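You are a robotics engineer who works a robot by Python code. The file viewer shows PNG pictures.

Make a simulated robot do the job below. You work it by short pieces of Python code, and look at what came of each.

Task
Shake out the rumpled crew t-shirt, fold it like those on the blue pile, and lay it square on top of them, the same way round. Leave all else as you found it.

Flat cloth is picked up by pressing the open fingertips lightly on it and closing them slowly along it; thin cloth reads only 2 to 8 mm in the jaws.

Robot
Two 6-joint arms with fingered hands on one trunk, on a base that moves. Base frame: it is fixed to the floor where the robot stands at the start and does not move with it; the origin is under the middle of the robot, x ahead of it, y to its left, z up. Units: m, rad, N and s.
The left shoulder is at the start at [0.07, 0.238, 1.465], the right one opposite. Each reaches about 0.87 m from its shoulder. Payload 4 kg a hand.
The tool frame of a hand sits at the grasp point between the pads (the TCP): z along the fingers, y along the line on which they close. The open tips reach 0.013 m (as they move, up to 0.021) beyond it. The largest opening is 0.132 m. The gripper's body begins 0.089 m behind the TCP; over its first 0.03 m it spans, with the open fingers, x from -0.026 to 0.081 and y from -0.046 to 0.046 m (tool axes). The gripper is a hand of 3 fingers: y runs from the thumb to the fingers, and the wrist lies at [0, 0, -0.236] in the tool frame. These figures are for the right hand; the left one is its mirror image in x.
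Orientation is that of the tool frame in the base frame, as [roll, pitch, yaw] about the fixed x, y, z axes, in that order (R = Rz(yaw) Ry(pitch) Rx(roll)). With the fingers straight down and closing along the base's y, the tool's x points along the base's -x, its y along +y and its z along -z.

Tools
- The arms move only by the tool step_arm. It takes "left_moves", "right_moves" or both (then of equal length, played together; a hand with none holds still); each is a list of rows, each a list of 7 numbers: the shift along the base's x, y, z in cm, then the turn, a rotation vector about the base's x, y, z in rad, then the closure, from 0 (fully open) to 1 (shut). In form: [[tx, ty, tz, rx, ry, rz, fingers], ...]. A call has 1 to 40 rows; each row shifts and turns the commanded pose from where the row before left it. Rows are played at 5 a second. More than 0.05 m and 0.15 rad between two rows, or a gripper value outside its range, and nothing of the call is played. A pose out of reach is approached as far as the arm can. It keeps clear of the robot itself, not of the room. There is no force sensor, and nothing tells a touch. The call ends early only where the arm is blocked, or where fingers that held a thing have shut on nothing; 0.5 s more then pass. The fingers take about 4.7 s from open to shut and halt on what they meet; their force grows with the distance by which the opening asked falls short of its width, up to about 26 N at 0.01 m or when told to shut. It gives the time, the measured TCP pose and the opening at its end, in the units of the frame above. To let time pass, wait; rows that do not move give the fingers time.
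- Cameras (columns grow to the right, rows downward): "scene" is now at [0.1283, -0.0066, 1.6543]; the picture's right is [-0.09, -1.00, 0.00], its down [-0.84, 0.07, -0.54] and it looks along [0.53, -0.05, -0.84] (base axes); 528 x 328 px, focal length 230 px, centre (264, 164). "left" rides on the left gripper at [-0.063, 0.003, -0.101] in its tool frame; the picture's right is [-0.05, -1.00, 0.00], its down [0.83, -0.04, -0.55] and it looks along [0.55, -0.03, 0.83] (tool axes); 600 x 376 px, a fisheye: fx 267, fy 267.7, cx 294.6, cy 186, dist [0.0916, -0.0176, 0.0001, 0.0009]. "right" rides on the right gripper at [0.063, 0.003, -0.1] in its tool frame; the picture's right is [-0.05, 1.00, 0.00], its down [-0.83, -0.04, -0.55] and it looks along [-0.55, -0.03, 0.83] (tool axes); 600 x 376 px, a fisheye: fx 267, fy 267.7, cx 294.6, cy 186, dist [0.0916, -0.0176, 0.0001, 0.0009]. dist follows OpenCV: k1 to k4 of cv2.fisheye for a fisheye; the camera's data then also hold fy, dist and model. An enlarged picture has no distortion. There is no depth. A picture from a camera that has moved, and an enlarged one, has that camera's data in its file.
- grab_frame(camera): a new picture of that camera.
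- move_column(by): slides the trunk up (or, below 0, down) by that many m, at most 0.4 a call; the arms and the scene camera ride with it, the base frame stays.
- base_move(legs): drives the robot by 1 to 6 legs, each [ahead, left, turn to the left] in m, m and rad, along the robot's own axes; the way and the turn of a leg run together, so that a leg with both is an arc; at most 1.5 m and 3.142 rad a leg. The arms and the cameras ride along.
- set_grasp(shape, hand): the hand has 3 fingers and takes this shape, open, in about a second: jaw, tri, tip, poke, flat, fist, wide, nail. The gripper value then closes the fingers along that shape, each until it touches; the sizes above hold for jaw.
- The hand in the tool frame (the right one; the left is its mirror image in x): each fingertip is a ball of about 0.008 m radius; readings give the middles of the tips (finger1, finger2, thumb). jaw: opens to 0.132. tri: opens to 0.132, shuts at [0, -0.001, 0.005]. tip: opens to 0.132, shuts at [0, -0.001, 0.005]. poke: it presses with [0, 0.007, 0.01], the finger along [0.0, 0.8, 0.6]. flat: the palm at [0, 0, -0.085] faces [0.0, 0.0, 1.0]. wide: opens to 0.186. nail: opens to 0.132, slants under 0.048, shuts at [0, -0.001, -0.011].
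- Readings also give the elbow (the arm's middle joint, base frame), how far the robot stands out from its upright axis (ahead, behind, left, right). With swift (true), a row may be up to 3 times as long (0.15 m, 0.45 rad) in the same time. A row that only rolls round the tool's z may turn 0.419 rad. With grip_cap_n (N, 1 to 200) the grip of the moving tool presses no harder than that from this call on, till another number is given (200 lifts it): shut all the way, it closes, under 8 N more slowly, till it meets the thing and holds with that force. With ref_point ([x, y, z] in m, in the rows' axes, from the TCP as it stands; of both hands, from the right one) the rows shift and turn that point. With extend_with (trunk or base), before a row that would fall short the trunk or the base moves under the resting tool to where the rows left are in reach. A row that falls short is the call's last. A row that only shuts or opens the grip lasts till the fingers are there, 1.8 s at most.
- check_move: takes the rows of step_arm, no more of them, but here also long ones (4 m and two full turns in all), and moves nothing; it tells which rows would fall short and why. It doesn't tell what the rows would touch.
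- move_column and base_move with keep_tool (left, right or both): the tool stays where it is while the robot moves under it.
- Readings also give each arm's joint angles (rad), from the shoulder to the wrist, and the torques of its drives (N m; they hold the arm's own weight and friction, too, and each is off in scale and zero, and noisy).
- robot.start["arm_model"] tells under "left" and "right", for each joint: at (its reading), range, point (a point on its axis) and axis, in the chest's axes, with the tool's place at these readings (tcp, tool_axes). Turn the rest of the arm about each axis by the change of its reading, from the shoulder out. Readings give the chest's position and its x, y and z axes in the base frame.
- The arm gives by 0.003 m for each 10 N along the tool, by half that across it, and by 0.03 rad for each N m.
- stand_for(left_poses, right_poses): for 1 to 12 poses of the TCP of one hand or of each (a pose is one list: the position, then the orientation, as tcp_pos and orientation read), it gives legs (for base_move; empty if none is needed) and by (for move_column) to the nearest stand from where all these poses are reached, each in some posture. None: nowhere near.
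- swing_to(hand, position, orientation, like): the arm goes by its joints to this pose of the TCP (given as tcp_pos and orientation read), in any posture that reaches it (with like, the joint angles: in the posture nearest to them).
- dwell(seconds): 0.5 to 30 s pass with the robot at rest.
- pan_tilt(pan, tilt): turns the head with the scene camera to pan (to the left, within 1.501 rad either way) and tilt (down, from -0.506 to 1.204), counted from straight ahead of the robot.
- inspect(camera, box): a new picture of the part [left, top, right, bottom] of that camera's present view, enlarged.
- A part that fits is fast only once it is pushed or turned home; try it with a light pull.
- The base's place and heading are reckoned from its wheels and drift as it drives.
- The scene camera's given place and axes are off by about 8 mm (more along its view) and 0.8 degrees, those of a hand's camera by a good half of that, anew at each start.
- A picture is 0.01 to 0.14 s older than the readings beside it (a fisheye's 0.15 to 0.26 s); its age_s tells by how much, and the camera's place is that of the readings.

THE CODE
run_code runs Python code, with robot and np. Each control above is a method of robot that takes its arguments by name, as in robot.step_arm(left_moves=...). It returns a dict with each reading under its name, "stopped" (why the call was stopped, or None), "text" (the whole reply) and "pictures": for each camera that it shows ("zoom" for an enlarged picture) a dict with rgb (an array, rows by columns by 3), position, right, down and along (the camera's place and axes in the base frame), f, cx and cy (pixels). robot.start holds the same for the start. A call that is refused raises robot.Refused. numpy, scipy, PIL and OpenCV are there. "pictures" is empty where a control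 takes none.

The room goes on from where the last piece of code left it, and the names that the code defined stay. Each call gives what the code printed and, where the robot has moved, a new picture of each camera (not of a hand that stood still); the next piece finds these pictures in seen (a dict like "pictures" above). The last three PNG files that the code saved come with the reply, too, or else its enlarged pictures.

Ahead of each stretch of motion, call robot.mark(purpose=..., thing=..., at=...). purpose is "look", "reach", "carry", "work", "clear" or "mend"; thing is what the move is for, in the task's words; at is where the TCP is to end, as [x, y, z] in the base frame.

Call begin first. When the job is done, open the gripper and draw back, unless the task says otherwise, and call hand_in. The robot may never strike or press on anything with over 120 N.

Request:
begin()

```text
The code runs in /workdir/runs/start0.
clock: 0.0
left_tcp_pos: [0.4861, 0.1764, 0.9426]
left_orientation: [-3.142, -0.002, -3.142]
left_finger_gap: 0.1317
left_shape: jaw
left_fingertips: [[-0.0117, 0.074, 0.0054], [0.0115, 0.0741, 0.0043], [-0.0004, -0.0753, 0.0038]]
left_joint angles: [0.218, -0.166, 0.0, 1.499, -0.164, -1.719, 1.581]
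left_joint torques: [9.86, -2.31, 0.13, 5.97, -0.03, 0.03, -0.01]
left_elbow: [0.168, 0.185, 1.163]
right_tcp_pos: [0.4368, -0.2039, 0.9659]
right_orientation: [-3.142, 0.0, 3.142]
right_finger_gap: 0.1317
right_shape: jaw
right_fingertips: [[0.0124, 0.0739, 0.0049], [-0.0123, 0.0749, 0.0047], [0.0003, -0.0749, 0.0035]]
right_joint angles: [0.07, -0.117, 0.0, 1.766, -0.12, -1.834, -1.593]
right_joint torques: [8.17, -1.7, -0.17, 5.78, -0.01, -0.05, -0.01]
right_elbow: [0.122, -0.2, 1.15]
trunk travel left (down, up): [-0.911, 0.029]
robot x, y, heading: [-0.0024, 0.0023, -0.001]
stands out: [0.57, 0.24, 0.3, 0.3]
chest position: [0.0031, -0.0001, 1.4647]
chest axes: [[1.0, 0.0, -0.0021], [0.0, 1.0, 0.0001], [0.0021, -0.0001, 1.0]]
head pan, tilt: [-0.086, 1.004]
at 0 s; pictures: scene, right, left
```

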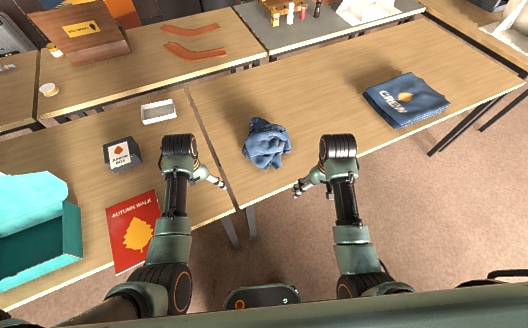

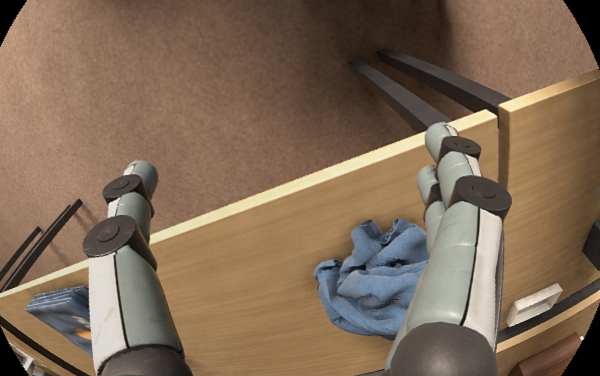

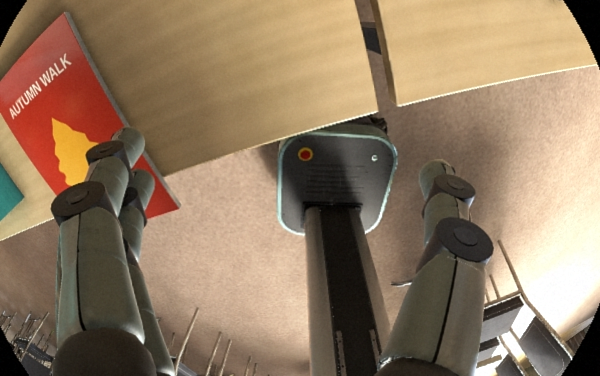

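```python
import json
print(robot.start.keys())
print({k:v for k,v in robot.start.items() if k not in ('pictures','text')})
for k,p in robot.start['pictures'].items():
    print(k,{a:b for a,b in p.items() if a!='rgb'})
from PIL import Image
r=robot.inspect(camera='scene',box=[350,55,470,140]); Image.fromarray(r['pictures']['zoom']['rgb']).save('pile.png')
print({a:b for a,b in r['pictures']['zoom'].items() if a!='rgb'}, r['pictures']['zoom']['rgb'].shape)
r=robot.inspect(camera='scene',box=[220,105,320,180]); Image.fromarray(r['pictures']['zoom']['rgb']).save('shirt.png')
r=robot.inspect(camera='scene',box=[0,0,528,328]); Image.fromarray(r['pictures']['zoom']['rgb']).save('all.png')
print(r['text'])
```

```text
dict_keys(['stopped', 'text', 'clock', 'left_tcp_pos', 'left_orientation', 'left_finger_gap', 'left_shape', 'left_fingertips', 'left_joint angles', 'left_joint torques', 'left_elbow', 'right_tcp_pos', 'right_orientation', 'right_finger_gap', 'right_shape', 'right_fingertips', 'right_joint angles', 'right_joint torques', 'right_elbow', 'trunk travel left (down, up)', 'robot x, y, heading', 'stands out', 'chest position', 'chest axes', 'head pan, tilt', 'pictures', 'arm_model'])
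{'stopped': None, 'clock': 0.0, 'left_tcp_pos': [0.4861, 0.1764, 0.9426], 'left_orientation': [-3.142, -0.002, -3.142], 'left_finger_gap': 0.1317, 'left_shape': 'jaw', 'left_fingertips': [[-0.0117, 0.074, 0.0054], [0.0115, 0.0741, 0.0043], [-0.0004, -0.0753, 0.0038]], 'left_joint angles': [0.218, -0.166, 0.0, 1.499, -0.164, -1.719, 1.581], 'left_joint torques': [9.86, -2.31, 0.13, 5.97, -0.03, 0.03, -0.01], 'left_elbow': [0.168, 0.185, 1.163], 'right_tcp_pos': [0.4368, -0.2039, 0.9659], 'right_orientation': [-3.142, 0.0, 3.142], 'right_finger_gap': 0.1317, 'right_shape': 'jaw', 'right_fingertips': [[0.0124, 0.0739, 0.0049], [-0.0123, 0.0749, 0.0047], [0.0003, -0.0749, 0.0035]], 'right_joint angles': [0.07, -0.117, 0.0, 1.766, -0.12, -1.834, -1.593], 'right_joint torques': [8.17, -1.7, -0.17, 5.78, -0.01, -0.05, -0.01], 'right_elbow': [0.122, -0.2, 1.15], 'trunk travel left (down, up)': [-0.911, 0.029], 'robot x, y, heading': [-0.0024, 0.0023, -0.001], 'stands out': [0.57, 0.24, 0.3, 0.3], 'chest position': [0.0031, -0.0001, 1.4647], 'chest axes': [[1.0, 0.0, -0.0021], [0.0, 1.0, 0.0001], [0.0021, -0.0001, 1.0]], 'head pan, tilt': [-0.086, 1.004], 'arm_model': {'left': {'at': [0.21834, -0.16511, 0.0, 1.49994, -0.16336, -1.71845, 1.58162], 'range': [[-1.15192, 2.96706], [-0.40143, 2.56563], [0.0, 0.0], [0.03491, 2.51327], [-2.86234, 2.86234], [-2.00713, 2.00713], [-3.00197, 3.00197]], 'point': [[0.0669, 0.168, 0.0006], [0.0669, 0.2378, 0.0006], [0.0876, 0.222, -0.092], [0.1652, 0.1851, -0.3014], [0.2694, 0.179, -0.3155], [0.4815, 0.1765, -0.2833], [0.4816, 0.1765, -0.3383]], 'axis': [[0.0, -1.0, 0.0001], [0.9758, 0.0, 0.2186], [0.0, 0.0, 0.0], [-0.0359, -0.9864, 0.1605], [-0.9886, 0.0116, -0.15], [-0.0117, -0.9999, -0.0003], [-0.0028, -0.0003, 1.0]], 'slides': [False, False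, False, False, False, False, False], 'tcp': [0.4821, 0.1765, -0.5196], 'tool_axes': [[-1.0, 0.0008, -0.0028], [0.0008, 1.0, 0.0003], [0.0028, 0.0003, -1.0]]}, 'right': {'at': [0.07016, -0.11694, 0.0, 1.76697, -0.12025, -1.83417, -1.59418], 'range': [[-1.15192, 2.96706], [-0.40143, 2.56563], [0.0, 0.0], [0.03491, 2.51327], [-2.86234, 2.86234], [-2.00713, 2.00713], [-3.00197, 3.00197]], 'point': [[0.0669, -0.1678, 0.0006], [0.0669, -0.2376, 0.0006], [0.0738, -0.2264, -0.0947], [0.1197, -0.2002, -0.3148], [0.225, -0.1991, -0.3168], [0.4318, -0.2039, -0.2602], [0.432, -0.2039, -0.3152]], 'axis': [[0.0, -1.0, 0.0001], [-0.9974, 0.0, -0.0722], [0.0, 0.0, 0.0], [0.0084, -0.9932, -0.1163], [0.9643, -0.0227, 0.2639], [-0.0234, -0.9997, -0.0007], [0.0036, 0.0006, -1.0]], 'slides': [False, False, False, False, False, False, False], 'tcp': [0.4327, -0.2038, -0.4965], 'tool_axes': [[-1.0, 0.0001, -0.0036], [0.0001, 1.0, 0.0006], [0.0036, 0.0006, -1.0]]}}}
scene {'position': array([ 0.1283, -0.0066,  1.6543]), 'right': array([-8.600e-02, -9.963e-01,  1.000e-04]), 'down': array([-0.8414,  0.0726, -0.5355]), 'along': array([ 0.5335, -0.0462, -0.8446]), 'f': 230.2, 'cx': 264.0, 'cy': 164.0, 'age_s': 0.044}
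right {'position': array([ 0.3741, -0.2003,  1.0665]), 'right': array([5.190e-02, 9.986e-01, 6.000e-04]), 'down': array([ 0.8316, -0.0436,  0.5536]), 'along': array([ 0.5529, -0.0283, -0.8327]), 'f': 267.0, 'cx': 294.6, 'cy': 186.0, 'fy': 267.7, 'dist': array([ 0.0916, -0.0176,  0.0001,  0.0009]), 'model': 'fisheye', 'age_s': 0.206}
left {'position': array([0.5494, 0.1797, 1.0435]), 'right': array([ 5.120e-02, -9.987e-01, -3.000e-04]), 'down': array([-0.8292, -0.0427,  0.5574]), 'along': array([-0.5567, -0.0283, -0.8303]), 'f': 267.0, 'cx': 294.6, 'cy': 186.0, 'fy': 267.7, 'dist': array([ 0.0916, -0.0176,  0.0001,  0.0009]), 'model': 'fisheye', 'age_s': 0.181}
{'position': array([ 0.1283, -0.0066,  1.6543]), 'right': array([-8.600e-02, -9.963e-01,  1.000e-04]), 'down': array([-0.8414,  0.0726, -0.5355]), 'along': array([ 0.5335, -0.0462, -0.8446]), 'f': 888.2, 'cx': -299.4, 'cy': 420.6, 'age_s': 0.044} (328, 528, 3)
1.00 times; it has an f, cx and cy of its own
at 0 s; pictures: pile.png, shirt.png, all.png
```

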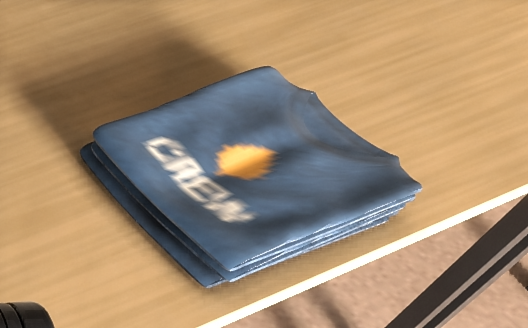

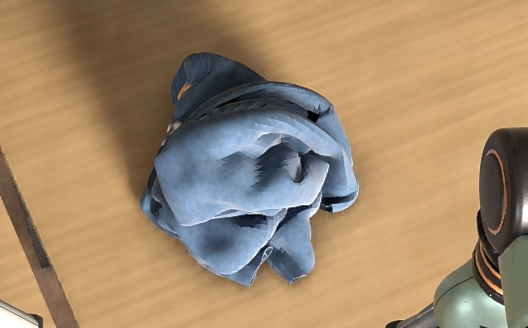

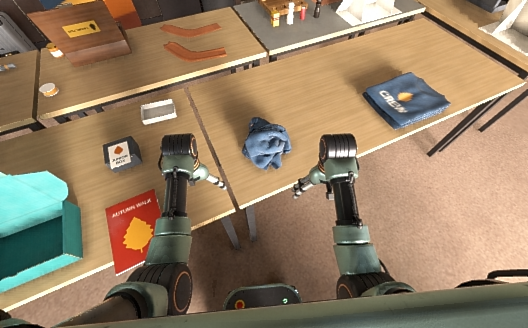

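```python
import cv2
from PIL import Image, ImageDraw
from scipy.spatial.transform import Rotation as Rot
np.set_printoptions(precision=4,suppress=True)
def ray(p,u,v):
    if p.get('model')=='fisheye':
        K=np.array([[p['f'],0,p['cx']],[0,p['fy'],p['cy']],[0,0,1.]])
        x,y=cv2.fisheye.undistortPoints(np.array([[[u,v]]],float),K,np.array(p['dist'],float).reshape(4,1))[0,0]
    else:
        x=(u-p['cx'])/p['f']; y=(v-p['cy'])/p.get('fy',p['f'])
    d=np.array(p['along'])+x*np.array(p['right'])+y*np.array(p['down'])
    return np.array(p['position']),d/np.linalg.norm(d)
def onz(p,u,v,z):
    o,d=ray(p,u,v); return o+d*(z-o[2])/d[2]
def tri(*obs):
    A=np.zeros((3,3));b=np.zeros(3);rs=[]
    for p,u,v in obs:
        o,d=ray(p,u,v);M=np.eye(3)-np.outer(d,d);A+=M;b+=M@o;rs.append((o,M))
    X=np.linalg.solve(A,b)
    return X,[round(float(np.linalg.norm(M@(X-o))),4) for o,M in rs]
def proj(p,X):
    X=np.atleast_2d(np.array(X,float))-np.array(p['position'])
    c=np.stack([X@np.array(p['right']),X@np.array(p['down']),X@np.array(p['along'])],1)
    if p.get('model')=='fisheye':
        r=np.hypot(c[:,0],c[:,1]);th=np.arctan2(r,c[:,2]);k=p['dist']
        td=th*(1+k[0]*th**2+k[1]*th**4+k[2]*th**6+k[3]*th**8)
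        s=td/np.maximum(r,1e-9)
        return np.stack([p['f']*c[:,0]*s+p['cx'],p['fy']*c[:,1]*s+p['cy']],1)
    return np.stack([p['f']*c[:,0]/c[:,2]+p['cx'],p.get('fy',p['f'])*c[:,1]/c[:,2]+p['cy']],1)
def zoom(cam,box,name=None,sc=1):
    p=robot.inspect(camera=cam,box=[int(b) for b in box])['pictures']['zoom']
    if name:
        im=Image.fromarray(p['rgb'])
        if sc!=1: im=im.resize((int(im.width*sc),int(im.height*sc)),Image.LANCZOS)
        im.save(name)
    return p
S0=robot.start['pictures']
z1=zoom('scene',[200,175,290,231],'a.png')
z2=zoom('right',[450,75,560,145],'b.png')
z3=zoom('left',[340,65,450,135],'c.png')
```

```text
at 0 s; pictures: a.png, b.png, c.png
```

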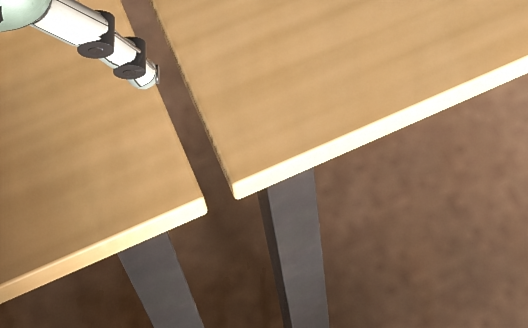

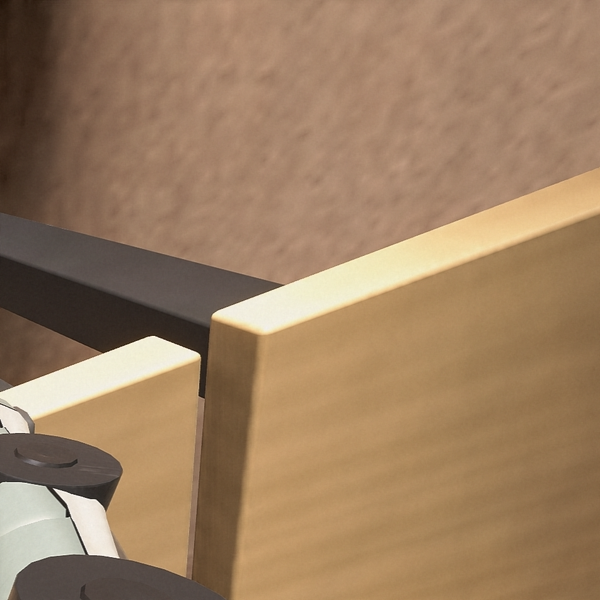

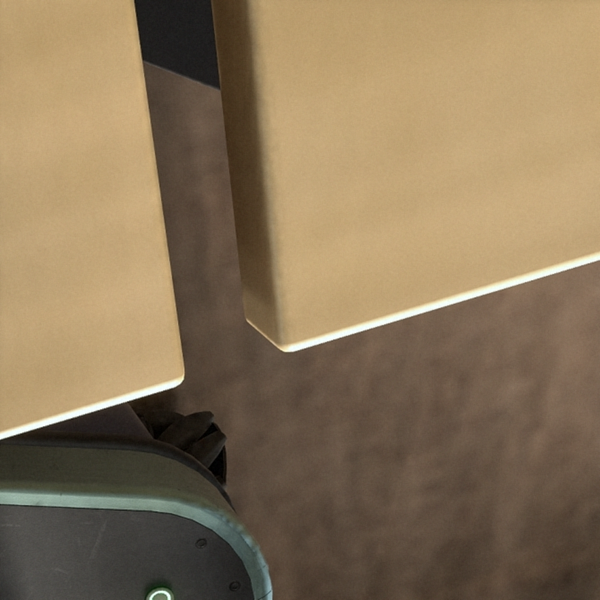

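```python
print(tri((z1,232,183),(z2,201,355),(z3,286,350)))
print(tri((z2,201,355),(z3,286,350)))
print(tri((z1,204,198),(z2,264,334),(z3,184,381)))
print(tri((z2,264,334),(z3,184,381)))
sc=S0['scene']
for zt in (0.74,0.76):
  print(zt)
  for n,(u,v) in dict(nl=(239.5,206),fl=(187,87),fr=(424,17),nr=(527,77),shirt=(266,145),p1=(362,93),p2=(395,129),p3=(451,102),p4=(411,72)).items():
    print(n,onz(sc,u,v,zt))
```

```text
(array([0.4799, 0.0628, 0.7752]), [0.0097, 0.0067, 0.0043])
(array([0.4751, 0.0636, 0.7696]), [0.0002, 0.0002])
(array([0.4718, 0.0832, 0.775 ]), [0.0089, 0.0056, 0.0049])
(array([0.4675, 0.0849, 0.7695]), [0.0005, 0.0005])
0.74
nl [0.5059 0.0643 0.74  ]
fl [1.2874 0.3544 0.74  ]
fr [ 1.9676 -1.4348  0.74  ]
nr [ 1.2008 -1.7322  0.74  ]
shirt [ 0.8162 -0.0761  0.74  ]
p1 [ 1.1462 -0.6697  0.74  ]
p2 [ 0.8621 -0.7545  0.74  ]
p3 [ 1.0295 -1.1491  0.74  ]
p4 [ 1.3099 -1.0382  0.74  ]
0.76
nl [0.4976 0.0628 0.76  ]
fl [1.2621 0.3465 0.76  ]
fr [ 1.9274 -1.4035  0.76  ]
nr [ 1.1774 -1.6945  0.76  ]
shirt [ 0.8011 -0.0746  0.76  ]
p1 [ 1.124  -0.6552  0.76  ]
p2 [ 0.8461 -0.7381  0.76  ]
p3 [ 1.0098 -1.1241  0.76  ]
p4 [ 1.284  -1.0157  0.76  ]
at 0 s; pictures: none, as the robot has not moved
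```

```python
zp1=zoom('scene',[358,75,446,133],'a.png',2)
zp2=zoom('scene',[385,70,460,125],'b.png',2)
zs=zoom('right',[300,205,450,350],'c.png',1.5)
```

```text
at 0 s; pictures: a.png, b.png, c.png
```

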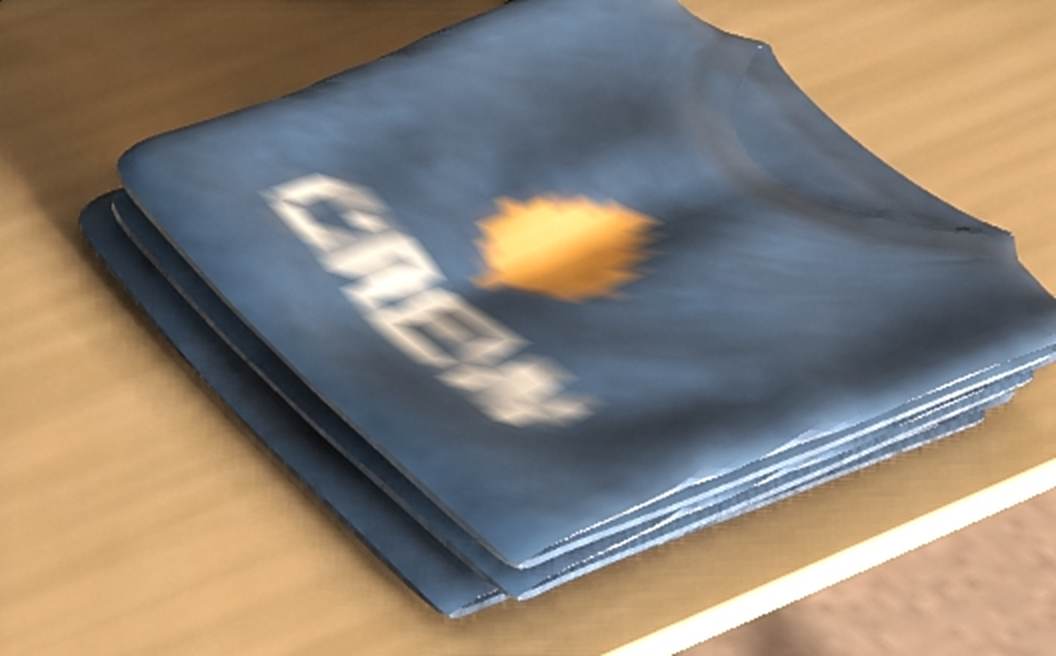

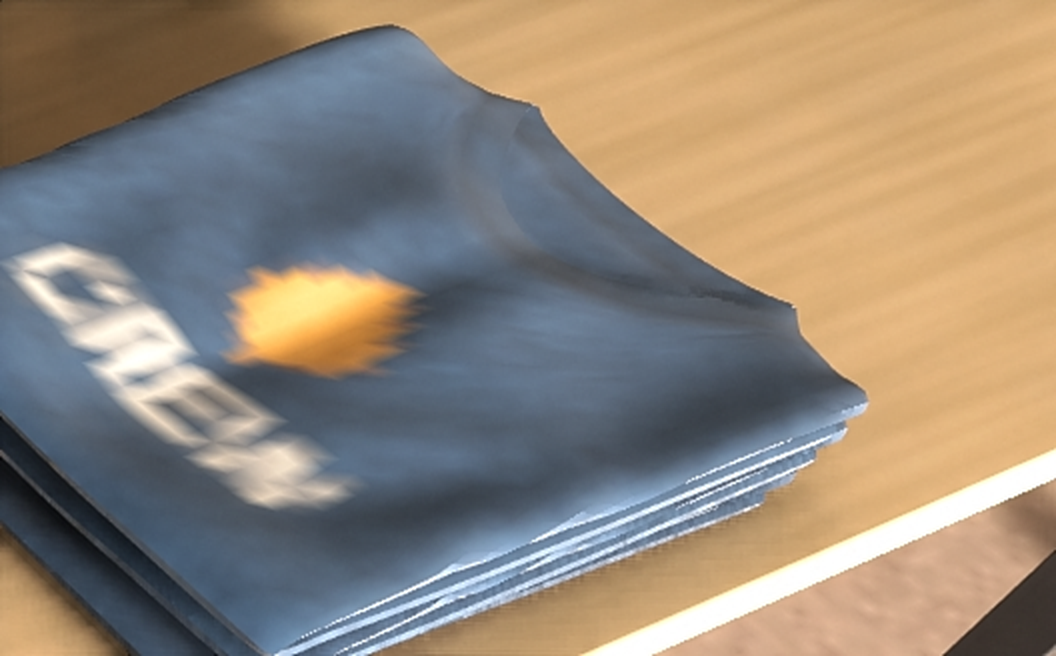

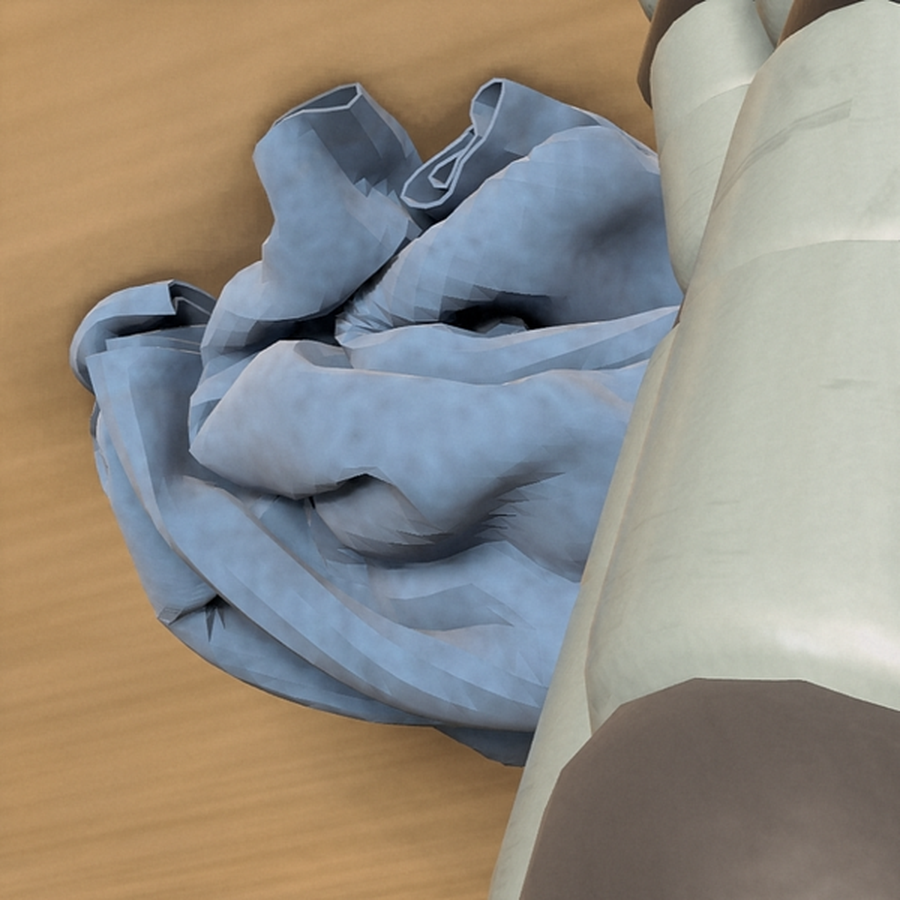

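```python
ZT=0.7695
rp=S0['right']; im=rp['rgb'].astype(float)
# bright front face of the table in the right camera: its top edge
for u in (170,200,250,300,350,400):
    col=im[:,u].sum(1); v0=int(np.argmax(col[100:260]))+100
    vv=v0
    while col[vv]>(col[v0]+col[v0+14])/2: vv+=1
    print(u,v0,vv,onz(rp,u,vv-0.5,ZT))
for u in (20,50,80):
    col=im[:,u].sum(1); v0=int(np.argmax(col[255:295]))+255
    print(u,v0,onz(rp,u,v0+1.5,ZT))
for n,(u,v) in dict(nl=(239.5,206),fl=(187,87),fr=(424,17),nr=(527,74)).items(): print(n,onz(sc,u,v,ZT))
```

```text
170 228 237 [ 0.6599 -0.4202  0.7695]
200 224 226 [ 0.6365 -0.3599  0.7695]
250 206 208 [ 0.6046 -0.2757  0.7695]
300 187 190 [ 0.5773 -0.2034  0.7695]
350 169 172 [ 0.5525 -0.1371  0.7695]
400 151 153 [ 0.5269 -0.0726  0.7695]
20 286 [ 0.9074 -1.0911  0.7695]
50 275 [ 0.8145 -0.847   0.7695]
80 263 [ 0.7506 -0.6857  0.7695]
nl [0.4937 0.062  0.7695]
fl [1.25   0.3428 0.7695]
fr [ 1.9082 -1.3887  0.7695]
nr [ 1.1929 -1.6962  0.7695]
at 0 s; pictures: none, as the robot has not moved
```

```python
TH=0.361; O=np.array([0.4751,0.0636]); 
def axes():
    return np.array([np.cos(TH),np.sin(TH)]),np.array([np.sin(TH),-np.cos(TH)])
def T2B(s,d,z=None):
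    D,S=axes(); p=O+s*S+d*D
    return p if z is None else np.array([p[0],p[1],z])
def B2T(p):
    D,S=axes(); q=np.array(p)[...,:2]-O
    return np.stack([q@S,q@D],-1) if np.shape(p)[-1]==2 else np.stack([q@S,q@D,np.array(p)[...,2]],-1)
last=dict(robot.start)
def upd(r,show=True):
    for k,v in r.items():
        if k not in('pictures',): last[k]=v
    if show:
        print('t',r.get('clock'),'stopped',r.get('stopped'))
        for h in('left','right'):
            print(h,'sdz',B2T(np.array(last[h+'_tcp_pos'])),'gap',last[h+'_finger_gap'],'q',last[h+'_joint angles'])
        x,y,a=last['robot x, y, heading']; print('robot sd',B2T(np.array([x,y])),'rel head',round(a-TH,3),'chest z',last['chest position'][2])
    return r
def leg_to(s,d,rel=0.0):
    x,y,a=last['robot x, y, heading']; p=T2B(s,d)-np.array([x,y]); th=TH+rel-a
    b=np.array([[np.cos(a),np.sin(a)],[-np.sin(a),np.cos(a)]])@p
    if abs(th)>1e-4:
        V=np.array([[np.sin(th)/th,-(1-np.cos(th))/th],[(1-np.cos(th))/th,np.sin(th)/th]]); b=np.linalg.solve(V,b)
    return [float(b[0]),float(b[1]),float(th)]
print(tri((zs,190/1.5,452/1.5),(zoom('scene',[220,105,320,180]),330,165)))
leg=leg_to(0.27,-0.33); print(leg)
robot.mark(purpose='reach',thing='rumpled crew t-shirt',at=list(T2B(0.24,0.15,0.95)))
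r=upd(robot.base_move(legs=[leg]))
print(r['text'])
```

```text
(array([ 0.7631, -0.1539,  0.8115]), [0.0063, 0.0063])
[0.20587657853131935, -0.3520900509678536, 0.362]
t 3.0 stopped None
left sdz [0.0991 0.1575 0.9425] gap 0.1317 q [0.22, -0.164, 0.0, 1.497, -0.162, -1.719, 1.581]
right sdz [0.4792 0.106  0.9653] gap 0.1317 q [0.072, -0.117, 0.0, 1.765, -0.12, -1.834, -1.593]
robot sd [ 0.2708 -0.3302] rel head -0.001 chest z 1.4647
clock: 3.0
left_tcp_pos: [0.6575, 0.0265, 0.9425]
left_orientation: [3.14, -0.003, -2.787]
left_finger_gap: 0.1317
left_shape: jaw
left_fingertips: [[-0.0117, 0.074, 0.0054], [0.0115, 0.0741, 0.0043], [-0.0004, -0.0753, 0.0038]]
left_joint angles: [0.22, -0.164, 0.0, 1.497, -0.162, -1.719, 1.581]
left_joint torques: [9.29, -2.67, 0.17, 6.17, -0.12, -0.08, -0.06]
left_elbow: [0.355, -0.076, 1.163]
right_tcp_pos: [0.7435, -0.3473, 0.9653]
right_orientation: [3.14, -0.002, -2.786]
right_finger_gap: 0.1317
right_shape: jaw
right_fingertips: [[0.0124, 0.0739, 0.0049], [-0.0123, 0.0749, 0.0047], [0.0003, -0.0749, 0.0035]]
right_joint angles: [0.072, -0.117, 0.0, 1.765, -0.12, -1.834, -1.593]
right_joint torques: [7.5, -1.57, -0.21, 5.97, 0.04, -0.15, -0.04]
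right_elbow: [0.446, -0.453, 1.15]
trunk travel left (down, up): [-0.911, 0.029]
robot x, y, heading: [0.2618, -0.3064, 0.36]
stands out: [0.58, 0.27, 0.3, 0.3]
chest position: [0.2662, -0.3076, 1.4647]
chest axes: [[0.9375, 0.3481, -0.003], [-0.3481, 0.9375, 0.0011], [0.0032, 0.0, 1.0]]
head pan, tilt: [-0.086, 1.004]
at 3 s; pictures: scene, right, left, 011_zoom.png
```

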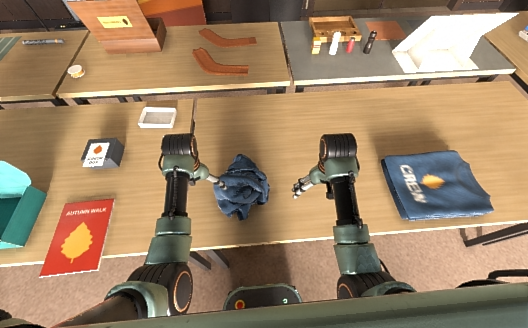

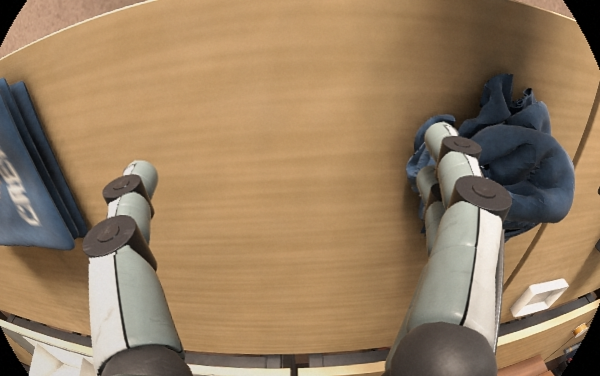

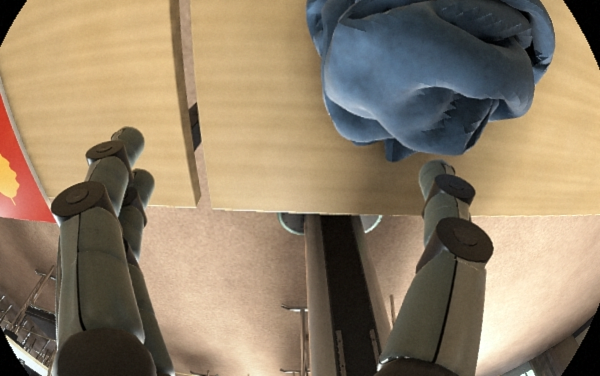

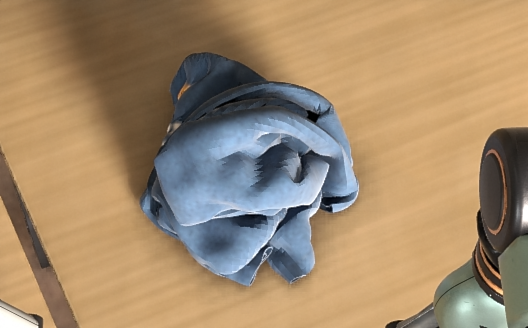

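```python
S1=dict(seen)
def enh(p,name,sc=2,g=0.7):
    a=(255*(p['rgb']/255.)**g).astype(np.uint8); im=Image.fromarray(a); im.resize((int(im.width*sc),int(im.height*sc)),Image.LANCZOS).save(name)
za=zoom('scene',[190,150,300,224]); enh(za,'a.png')
zb=zoom('right',[420,60,590,250]); enh(zb,'b.png',1.6,0.55)
zc=zoom('left',[300,0,560,175]); enh(zc,'c.png',1.6,0.7)
```

```text
at 3 s; pictures: a.png, b.png, c.png
```

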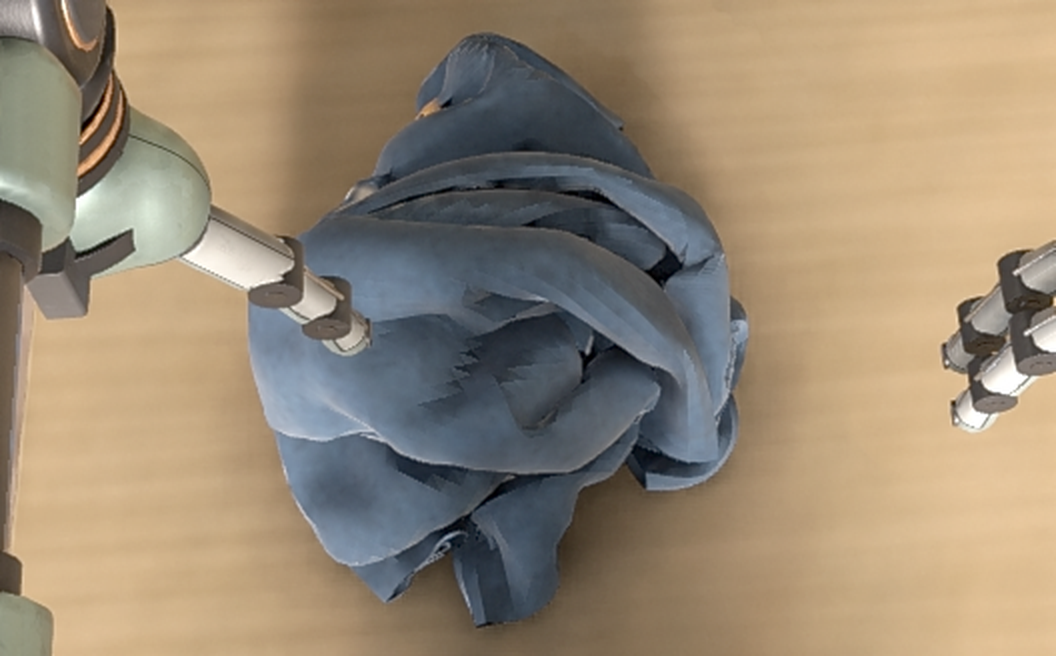

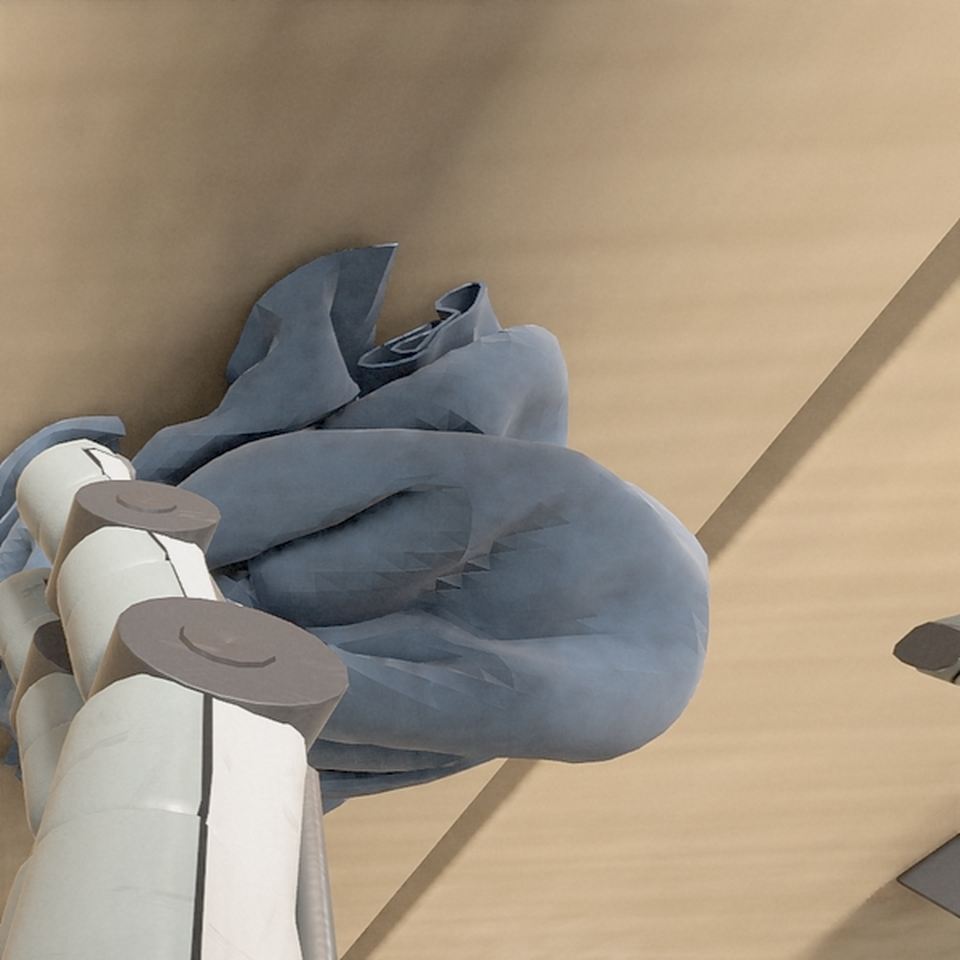

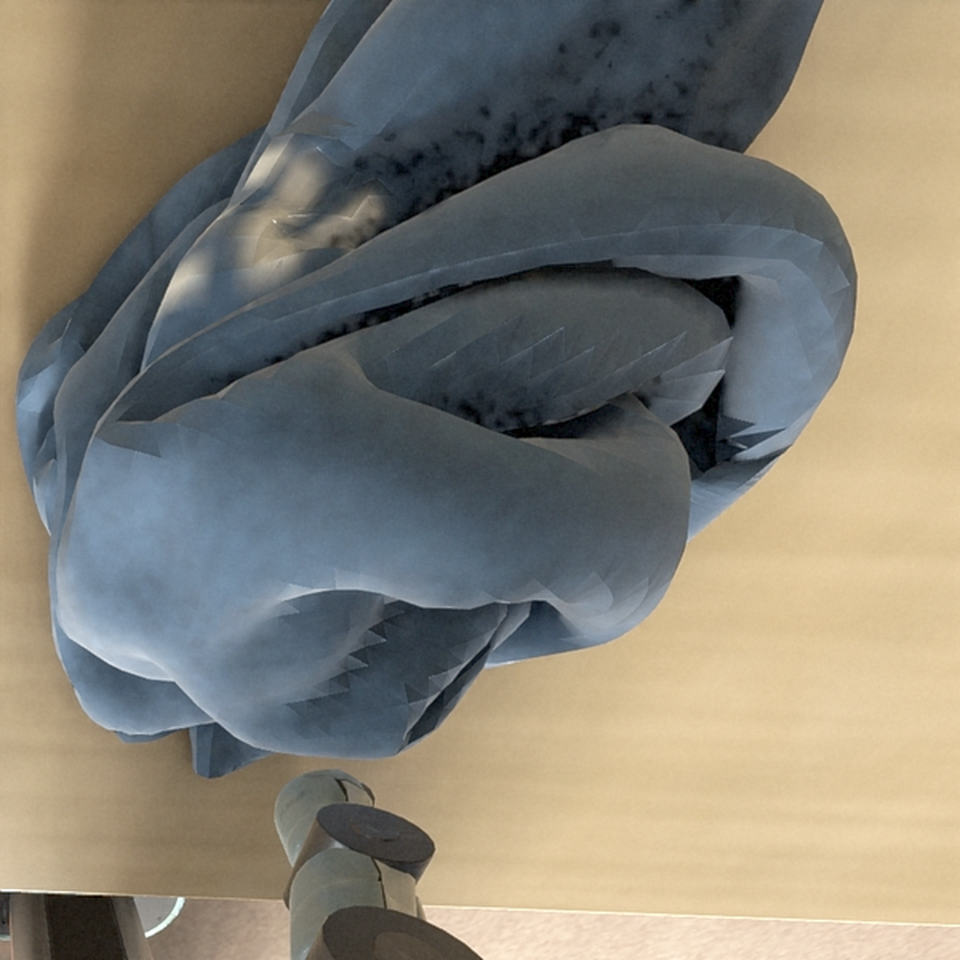

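```python
zl=zoom('left',[170,170,250,240]); enh(zl,'a.png',1,1)
zd=zoom('scene',[372,140,500,228]); enh(zd,'b.png',2,0.8)
ze=zoom('scene',[150,225,240,281]); enh(ze,'c.png',1,1)
lp=S1['left']; rp=S1['right']
im=lp['rgb'].astype(float)
for u in (225,250,400,410,480,520,560):
    col=im[195:230,u]; g=np.abs(np.diff(col,axis=0)).sum(1); v=195+np.argmax(g)+0.5
    print(u,v,B2T(onz(lp,u,v,ZT)))
def tipsB(h,r=None):
    r=r or last
    R=Rot.from_euler('xyz',r[h+'_orientation']).as_matrix()
    return np.array(r[h+'_tcp_pos'])+np.array(r[h+'_fingertips'])@R.T
print(proj(za,tipsB('left'))*2,proj(za,tipsB('right'))*2)
```

```text
225 210.5 [ 0.0126 -0.0073  0.7695]
250 210.5 [ 0.0468 -0.0052  0.7695]
400 214.5 [ 0.2531 -0.004   0.7695]
410 214.5 [ 0.2684 -0.0037  0.7695]
480 227.5 [ 0.4059 -0.0293  0.7695]
520 214.5 [ 0.4816 -0.0025  0.7695]
560 214.5 [ 0.5993 -0.0035  0.7695]
[[-46.2051 359.478 ]
 [-54.0324 413.13  ]
 [339.6981 354.3391]] [[ 961.6473  431.5807]
 [ 948.7696  370.6679]
 [1351.758   368.5067]]
at 3 s; pictures: a.png, b.png, c.png
```

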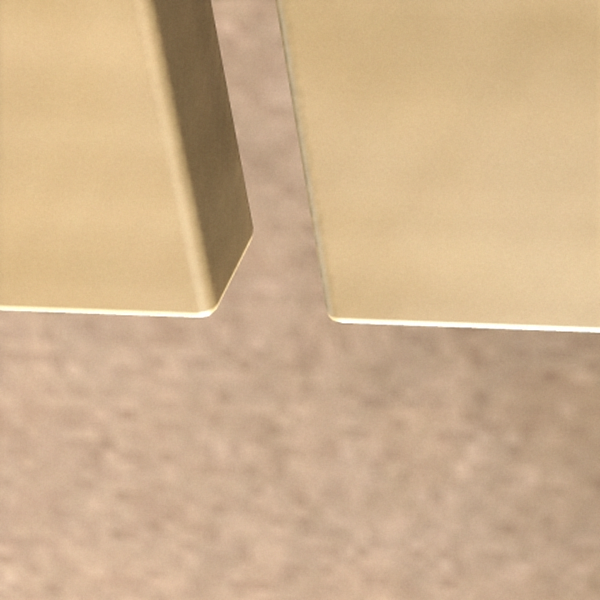

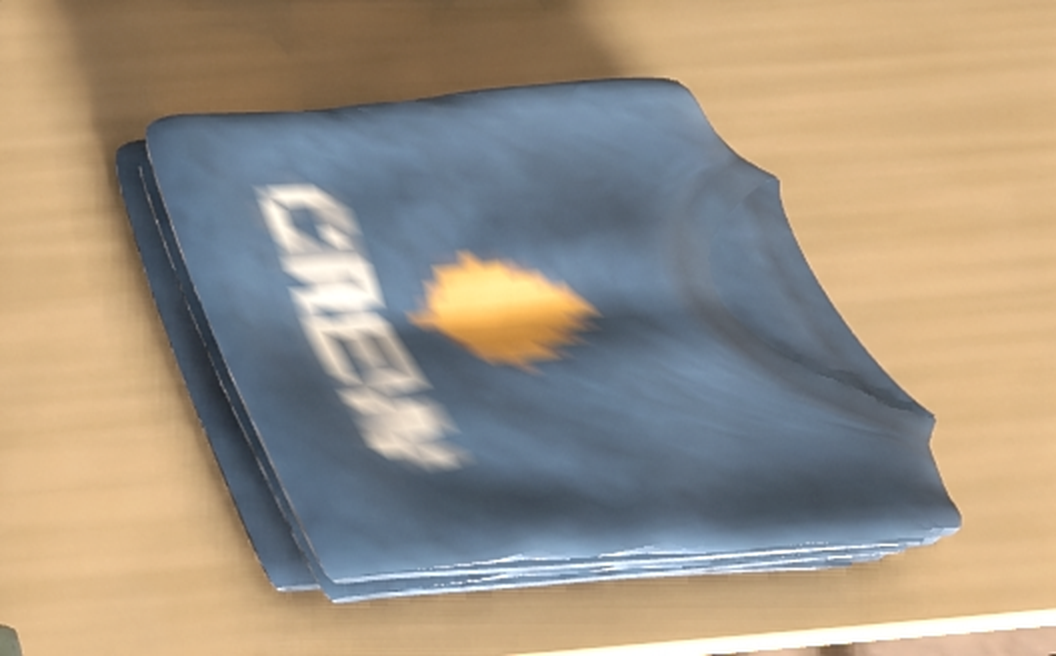

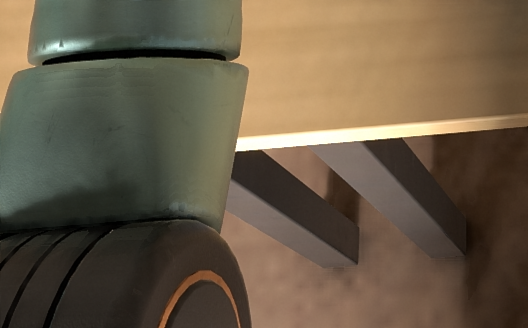

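```python
from scipy.optimize import least_squares
CAL=np.zeros(6)
def corr(p,c=None):
    c=CAL if c is None else c
    M=np.stack([p['right'],p['down'],p['along']],1)
    M2=M@Rot.from_rotvec(c[:3]).as_matrix()
    q=dict(p); q['right'],q['down'],q['along']=M2.T; q['position']=np.array(p['position'])+M@c[3:]
    return q
tl,tr=tipsB('left'),tipsB('right')
PTS=[(za,349/2,337/2,tl[2]),(za,970/2,413/2,tr[0]),(za,960/2,354/2,tr[1]),(z1,232,183,np.array([0.4751,0.0636,0.7696])),(z1,204,198,np.array([0.4675,0.0849,0.7695]))]
EDG=[(zd,510/2,655/2),(zd,1056/2,611/2),(ze,236,139),(ze,527,116)]
def res(c):
    out=[]
    for p,u,v,X in PTS:
        o,d=ray(corr(p,c),u,v); e=(X-o)-d*((X-o)@d); out+=list(e/0.002)
    for p,u,v in EDG: out.append((B2T(onz(corr(p,c),u,v,ZT))[1]+0.003)/0.003)
    return np.r_[out,c[:3]/0.009,c[3:]/0.006]
s=least_squares(res,np.zeros(6)); CAL=s.x; print(CAL,s.fun)
def topview(p,z,s0,s1,d0,d1,ppm=1000,name=None,g=0.75,grid=0.05):
    W=int((s1-s0)*ppm);H=int((d1-d0)*ppm)
    ss,dd=np.meshgrid(s0+(np.arange(W)+.5)/ppm,d1-(np.arange(H)+.5)/ppm)
    D,S=axes(); X=np.stack([O[0]+ss*S[0]+dd*D[0],O[1]+ss*S[1]+dd*D[1],np.full_like(ss,z)],-1).reshape(-1,3)
    uv=proj(p,X).reshape(H,W,2).astype(np.float32)
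    a=cv2.remap(p['rgb'],uv[...,0],uv[...,1],cv2.INTER_CUBIC)
    a=(255*(a/255.)**g).astype(np.uint8)
    if name:
        im=Image.fromarray(a); dr=ImageDraw.Draw(im,'RGBA')
        if grid:
            for s in np.arange(np.ceil(s0/grid)*grid,s1,grid):
                x=(s-s0)*ppm; dr.line([x,0,x,H],fill=(255,255,255,60)); dr.text((x+2,2),'%.2f'%s,fill=(255,0,0,255))
            for d in np.arange(np.ceil(d0/grid)*grid,d1,grid):
                y=(d1-d)*ppm; dr.line([0,y,W,y],fill=(255,255,255,60)); dr.text((2,y+2),'%.2f'%d,fill=(255,0,0,255))
        im.save(name)
    return a
for a,b in [((zp1,120/2,165/2),(zd,148/2,128/2)),((zp1,523/2,566/2),(zd,333/2,581/2)),((zp2,537/2,107/2),(zd,777/2,180/2)),((zp2,795/2,306/2),(zd,935/2,416/2)),((zp2,866/2,398/2),(zd,960/2,517/2)),((zp2,230/2,358/2),(zd,410/2,320/2)),((zp2,425/2,292/2),(zd,601/2,315/2)),((zp1,455/2,614/2),(zd,277/2,589/2))]:
    X,e=tri((corr(a[0]),a[1],a[2]),(corr(b[0]),b[1],b[2])); print(B2T(X),e)
topview(corr(zd),0.82,0.7,1.3,-0.03,0.42,1600,'a.png')
topview(corr(S1['scene']),ZT,-0.3,1.5,-0.1,0.9,600,'b.png',grid=0.1);
```

```text
[-0.0162 -0.0008 -0.0084 -0.0031 -0.0037 -0.0019] [ 1.6878  0.4858  0.8361  0.5021  0.4708  0.2175  0.7003  0.977   0.3301
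 -1.629  -0.7562 -0.6972 -0.882   0.1153 -0.3249  0.4499 -0.0764  0.5813
  0.1522 -1.7949 -0.0903 -0.9299 -0.5215 -0.6182 -0.315 ]
[0.8467 0.3007 0.8255] [0.0019, 0.0019]
[0.838  0.0287 0.8317] [0.0017, 0.0017]
[1.1994 0.2411 0.8181] [0.0027, 0.0027]
[1.2    0.0927 0.8203] [0.0025, 0.0025]
[1.1725 0.0359 0.827 ] [0.002, 0.002]
[0.9413 0.1671 0.8285] [0.0026, 0.0026]
[1.0417 0.1598 0.8328] [0.0029, 0.0029]
[0.8328 0.0372 0.7944] [0.0017, 0.0017]
at 3 s; pictures: a.png, b.png
```

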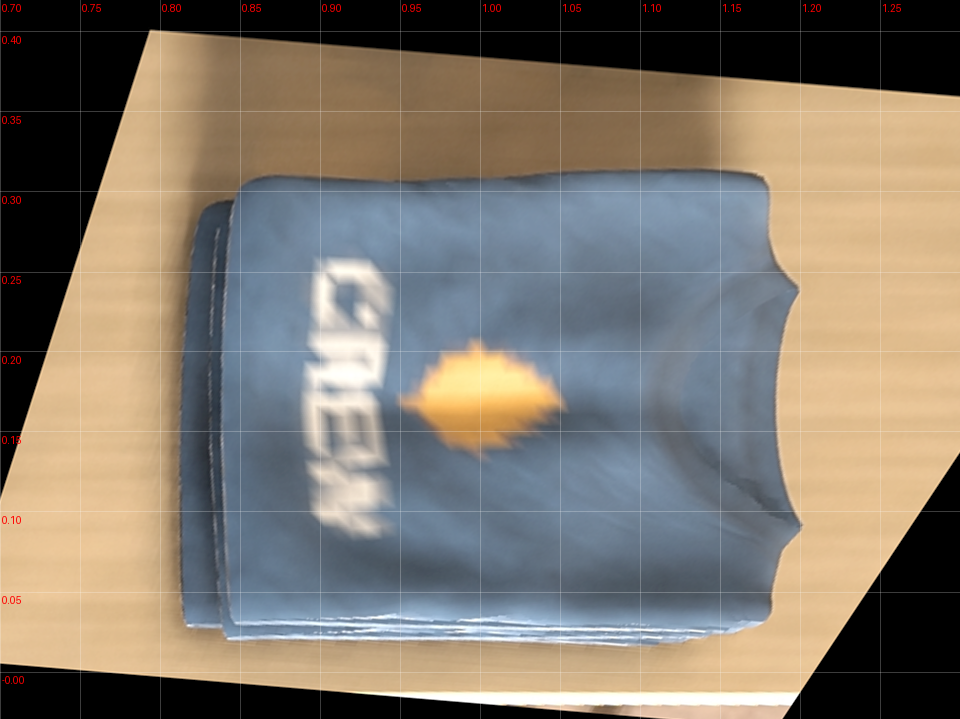

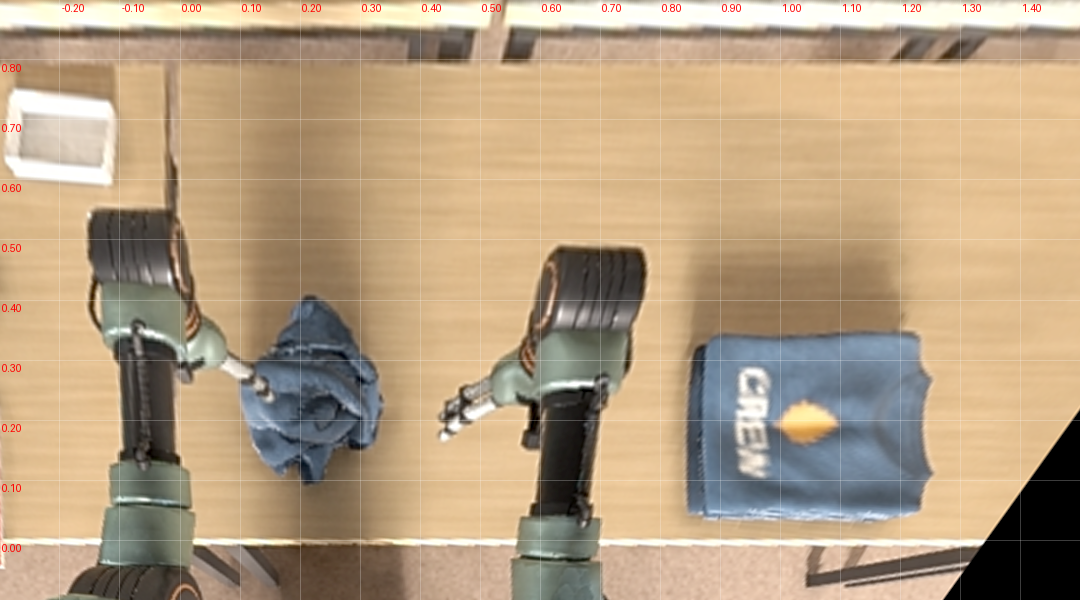

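```python
AM=robot.start['arm_model']
def fk(h,q,pts=False):
    m=AM[h]; R=np.eye(3); t=np.zeros(3); P=[]
    for i in range(7):
        p=np.array(m['point'][i]); P.append(R@p+t)
        if i==2: continue
        a=np.array(m['axis'][i]); Ri=Rot.from_rotvec(a/np.linalg.norm(a)*(q[i]-m['at'][i])).as_matrix()
        t=t+R@(p-Ri@p); R=R@Ri
    out=(R@np.array(m['tcp'])+t, R@np.array(m['tool_axes']).T)
    return out+(np.array(P),) if pts else out
IDX=[0,1,3,4,5,6]
def ik(h,p,R,q0):
    rg=np.array(AM[h]['range'])[IDX]
    def f(x):
        q=np.zeros(7);q[IDX]=x;a,b=fk(h,q)
        return np.r_[a-p,0.2*Rot.from_matrix(b@R.T).as_rotvec()]
    s=least_squares(f,np.clip(np.array(q0)[IDX],rg[:,0]+1e-3,rg[:,1]-1e-3),bounds=(rg[:,0],rg[:,1]),xtol=1e-6,ftol=1e-8)
    q=np.zeros(7);q[IDX]=s.x
    return q,float(np.linalg.norm(s.fun))
def Rz(a): return Rot.from_rotvec([0,0,a]).as_matrix()
def sv(v):   # table vector (s,d,z) -> base
    D,S=axes(); return np.array([v[0]*S[0]+v[1]*D[0],v[0]*S[1]+v[1]*D[1],v[2]])
def vs(v):
    D,S=axes(); v=np.array(v); return np.array([v[:2]@S,v[:2]@D,v[2]])
def ori(z,y):  # fingers along z, thumb->fingers along y, both in (s,d,z)
    z=sv(z); z/=np.linalg.norm(z); y=sv(y); y=y-z*(y@z); y/=np.linalg.norm(y)
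    return np.stack([np.cross(y,z),y,z],1)
def meas(h): return np.array(last[h+'_tcp_pos']),Rot.from_euler('xyz',last[h+'_orientation']).as_matrix()
CMD={h:[*meas(h),0.0] for h in('left','right')}
def sync():
    for h in CMD: CMD[h][0],CMD[h][1]=meas(h)
def reach(h,sdz,R,stand=None,cz=None,q0=None):
    if stand is None:
        c=np.array(last['chest position']); A=np.array(last['chest axes']).T
    else:
        c=T2B(stand[0],stand[1],last['chest position'][2]); A=Rz(TH+(stand[2] if len(stand)>2 else 0))
    if cz is not None: c=np.array([c[0],c[1],cz])
    return ik(h,A.T@(T2B(*sdz)-c),A.T@R,q0 if q0 is not None else last[h+'_joint angles'])
from scipy.interpolate import PchipInterpolator
def plan(h,wps):
    # wps: (rows, sdz or None, R or None, closure or None); smooth through the points
    p,R,g=CMD[h]; T=[0];P=[p];Rs=[R];G=[g]
    for n,pp,RR,gg in wps:
        T.append(T[-1]+n);P.append(P[-1] if pp is None else T2B(*pp));Rs.append(Rs[-1] if RR is None else RR);G.append(G[-1] if gg is None else gg)
    t=np.arange(T[-1]+1)
    PT=np.array([B2T(x) for x in P])
    pos=PchipInterpolator(T,PT)(t) if len(T)>2 else PT[0]+np.outer(t/T[-1],PT[1]-PT[0])
    pos=np.array([T2B(*x) for x in pos])
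    from scipy.spatial.transform import Slerp
    rs=Slerp(T,Rot.from_matrix(np.array(Rs)))(t).as_matrix(); gs=np.interp(t,T,G)
    return pos,rs,gs
def rows_of(pl):
    pos,rs,gs=pl
    return [[*map(float,(pos[i]-pos[i-1])*100),*map(float,Rot.from_matrix(rs[i]@rs[i-1].T).as_rotvec()),float(np.clip(gs[i],0,1))] for i in range(1,len(pos))]
def prep(left=None,right=None):
    pls={h:plan(h,w) for h,w in(('left',left),('right',right)) if w}
    n=max(len(p[0]) for p in pls.values())
    for h,(a,b,c) in list(pls.items()):
        k=n-len(a); pls[h]=(np.r_[a,np.repeat(a[-1:],k,0)],np.r_[b,np.repeat(b[-1:],k,0)],np.r_[c,np.repeat(c[-1:],k)])
    return pls,{h+'_moves':rows_of(p) for h,p in pls.items()}
def chk(left=None,right=None,every=0,cz=None):
    pls,kw=prep(left,right)
    for h,p in pls.items():
        a=np.array(kw[h+'_moves']); print(h,len(a),'max step',np.linalg.norm(a[:,:3],axis=1).max().round(2),np.linalg.norm(a[:,3:6],axis=1).max().round(3))
        q=last[h+'_joint angles']; worst=0;dq=0
        for i in range(len(p[0])):
            q2,e=reach(h,B2T(p[0][i]),p[1][i],q0=q,cz=cz); dq=max(dq,np.abs(q2-np.array(q)).max()) if i else 0; q=q2; worst=max(worst,e)
            if (every and i%every==0) or i==len(p[0])-1: print('  ',i,B2T(p[0][i]),q.round(2),round(e,4))
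        print('  worst',round(worst,4),'max dq',round(dq,2))
    if cz is None and len(a)<=40: print(robot.check_move(**kw)['text'])
def go(left=None,right=None,show=True,**opt):
    pls,kw=prep(left,right)
    r=robot.step_arm(**kw,**opt)
    for h,p in pls.items(): CMD[h]=[p[0][-1],p[1][-1],float(p[2][-1])]
    upd(r,show)
    for h in pls:
        a,b=meas(h); e=vs(a-CMD[h][0]); er=Rot.from_matrix(b@CMD[h][1].T).magnitude()
        if show: print(h,'err',e,round(er,3))
    if r['stopped']: print(r['text'])
    return r
for h in CMD: print(reach(h,B2T(meas(h)[0]),meas(h)[1]))
zf=zoom('scene',[212,185,272,224]); enh(zf,'a.png',2,0.6)
print(B2T(tri((corr(zf),243,275),(zb,396/1.6,244/1.6))[0]))
```

```text
(array([ 0.2288, -0.163 ,  0.    ,  1.4821, -0.1608, -1.7141,  1.5842]), 1.1666131623970969e-08)
(array([ 0.0789, -0.1148,  0.    ,  1.7525, -0.118 , -1.8311, -1.5922]), 2.1874871107158975e-09)
[0.2109 0.0909 0.7834]
at 3 s; pictures: a.png
```

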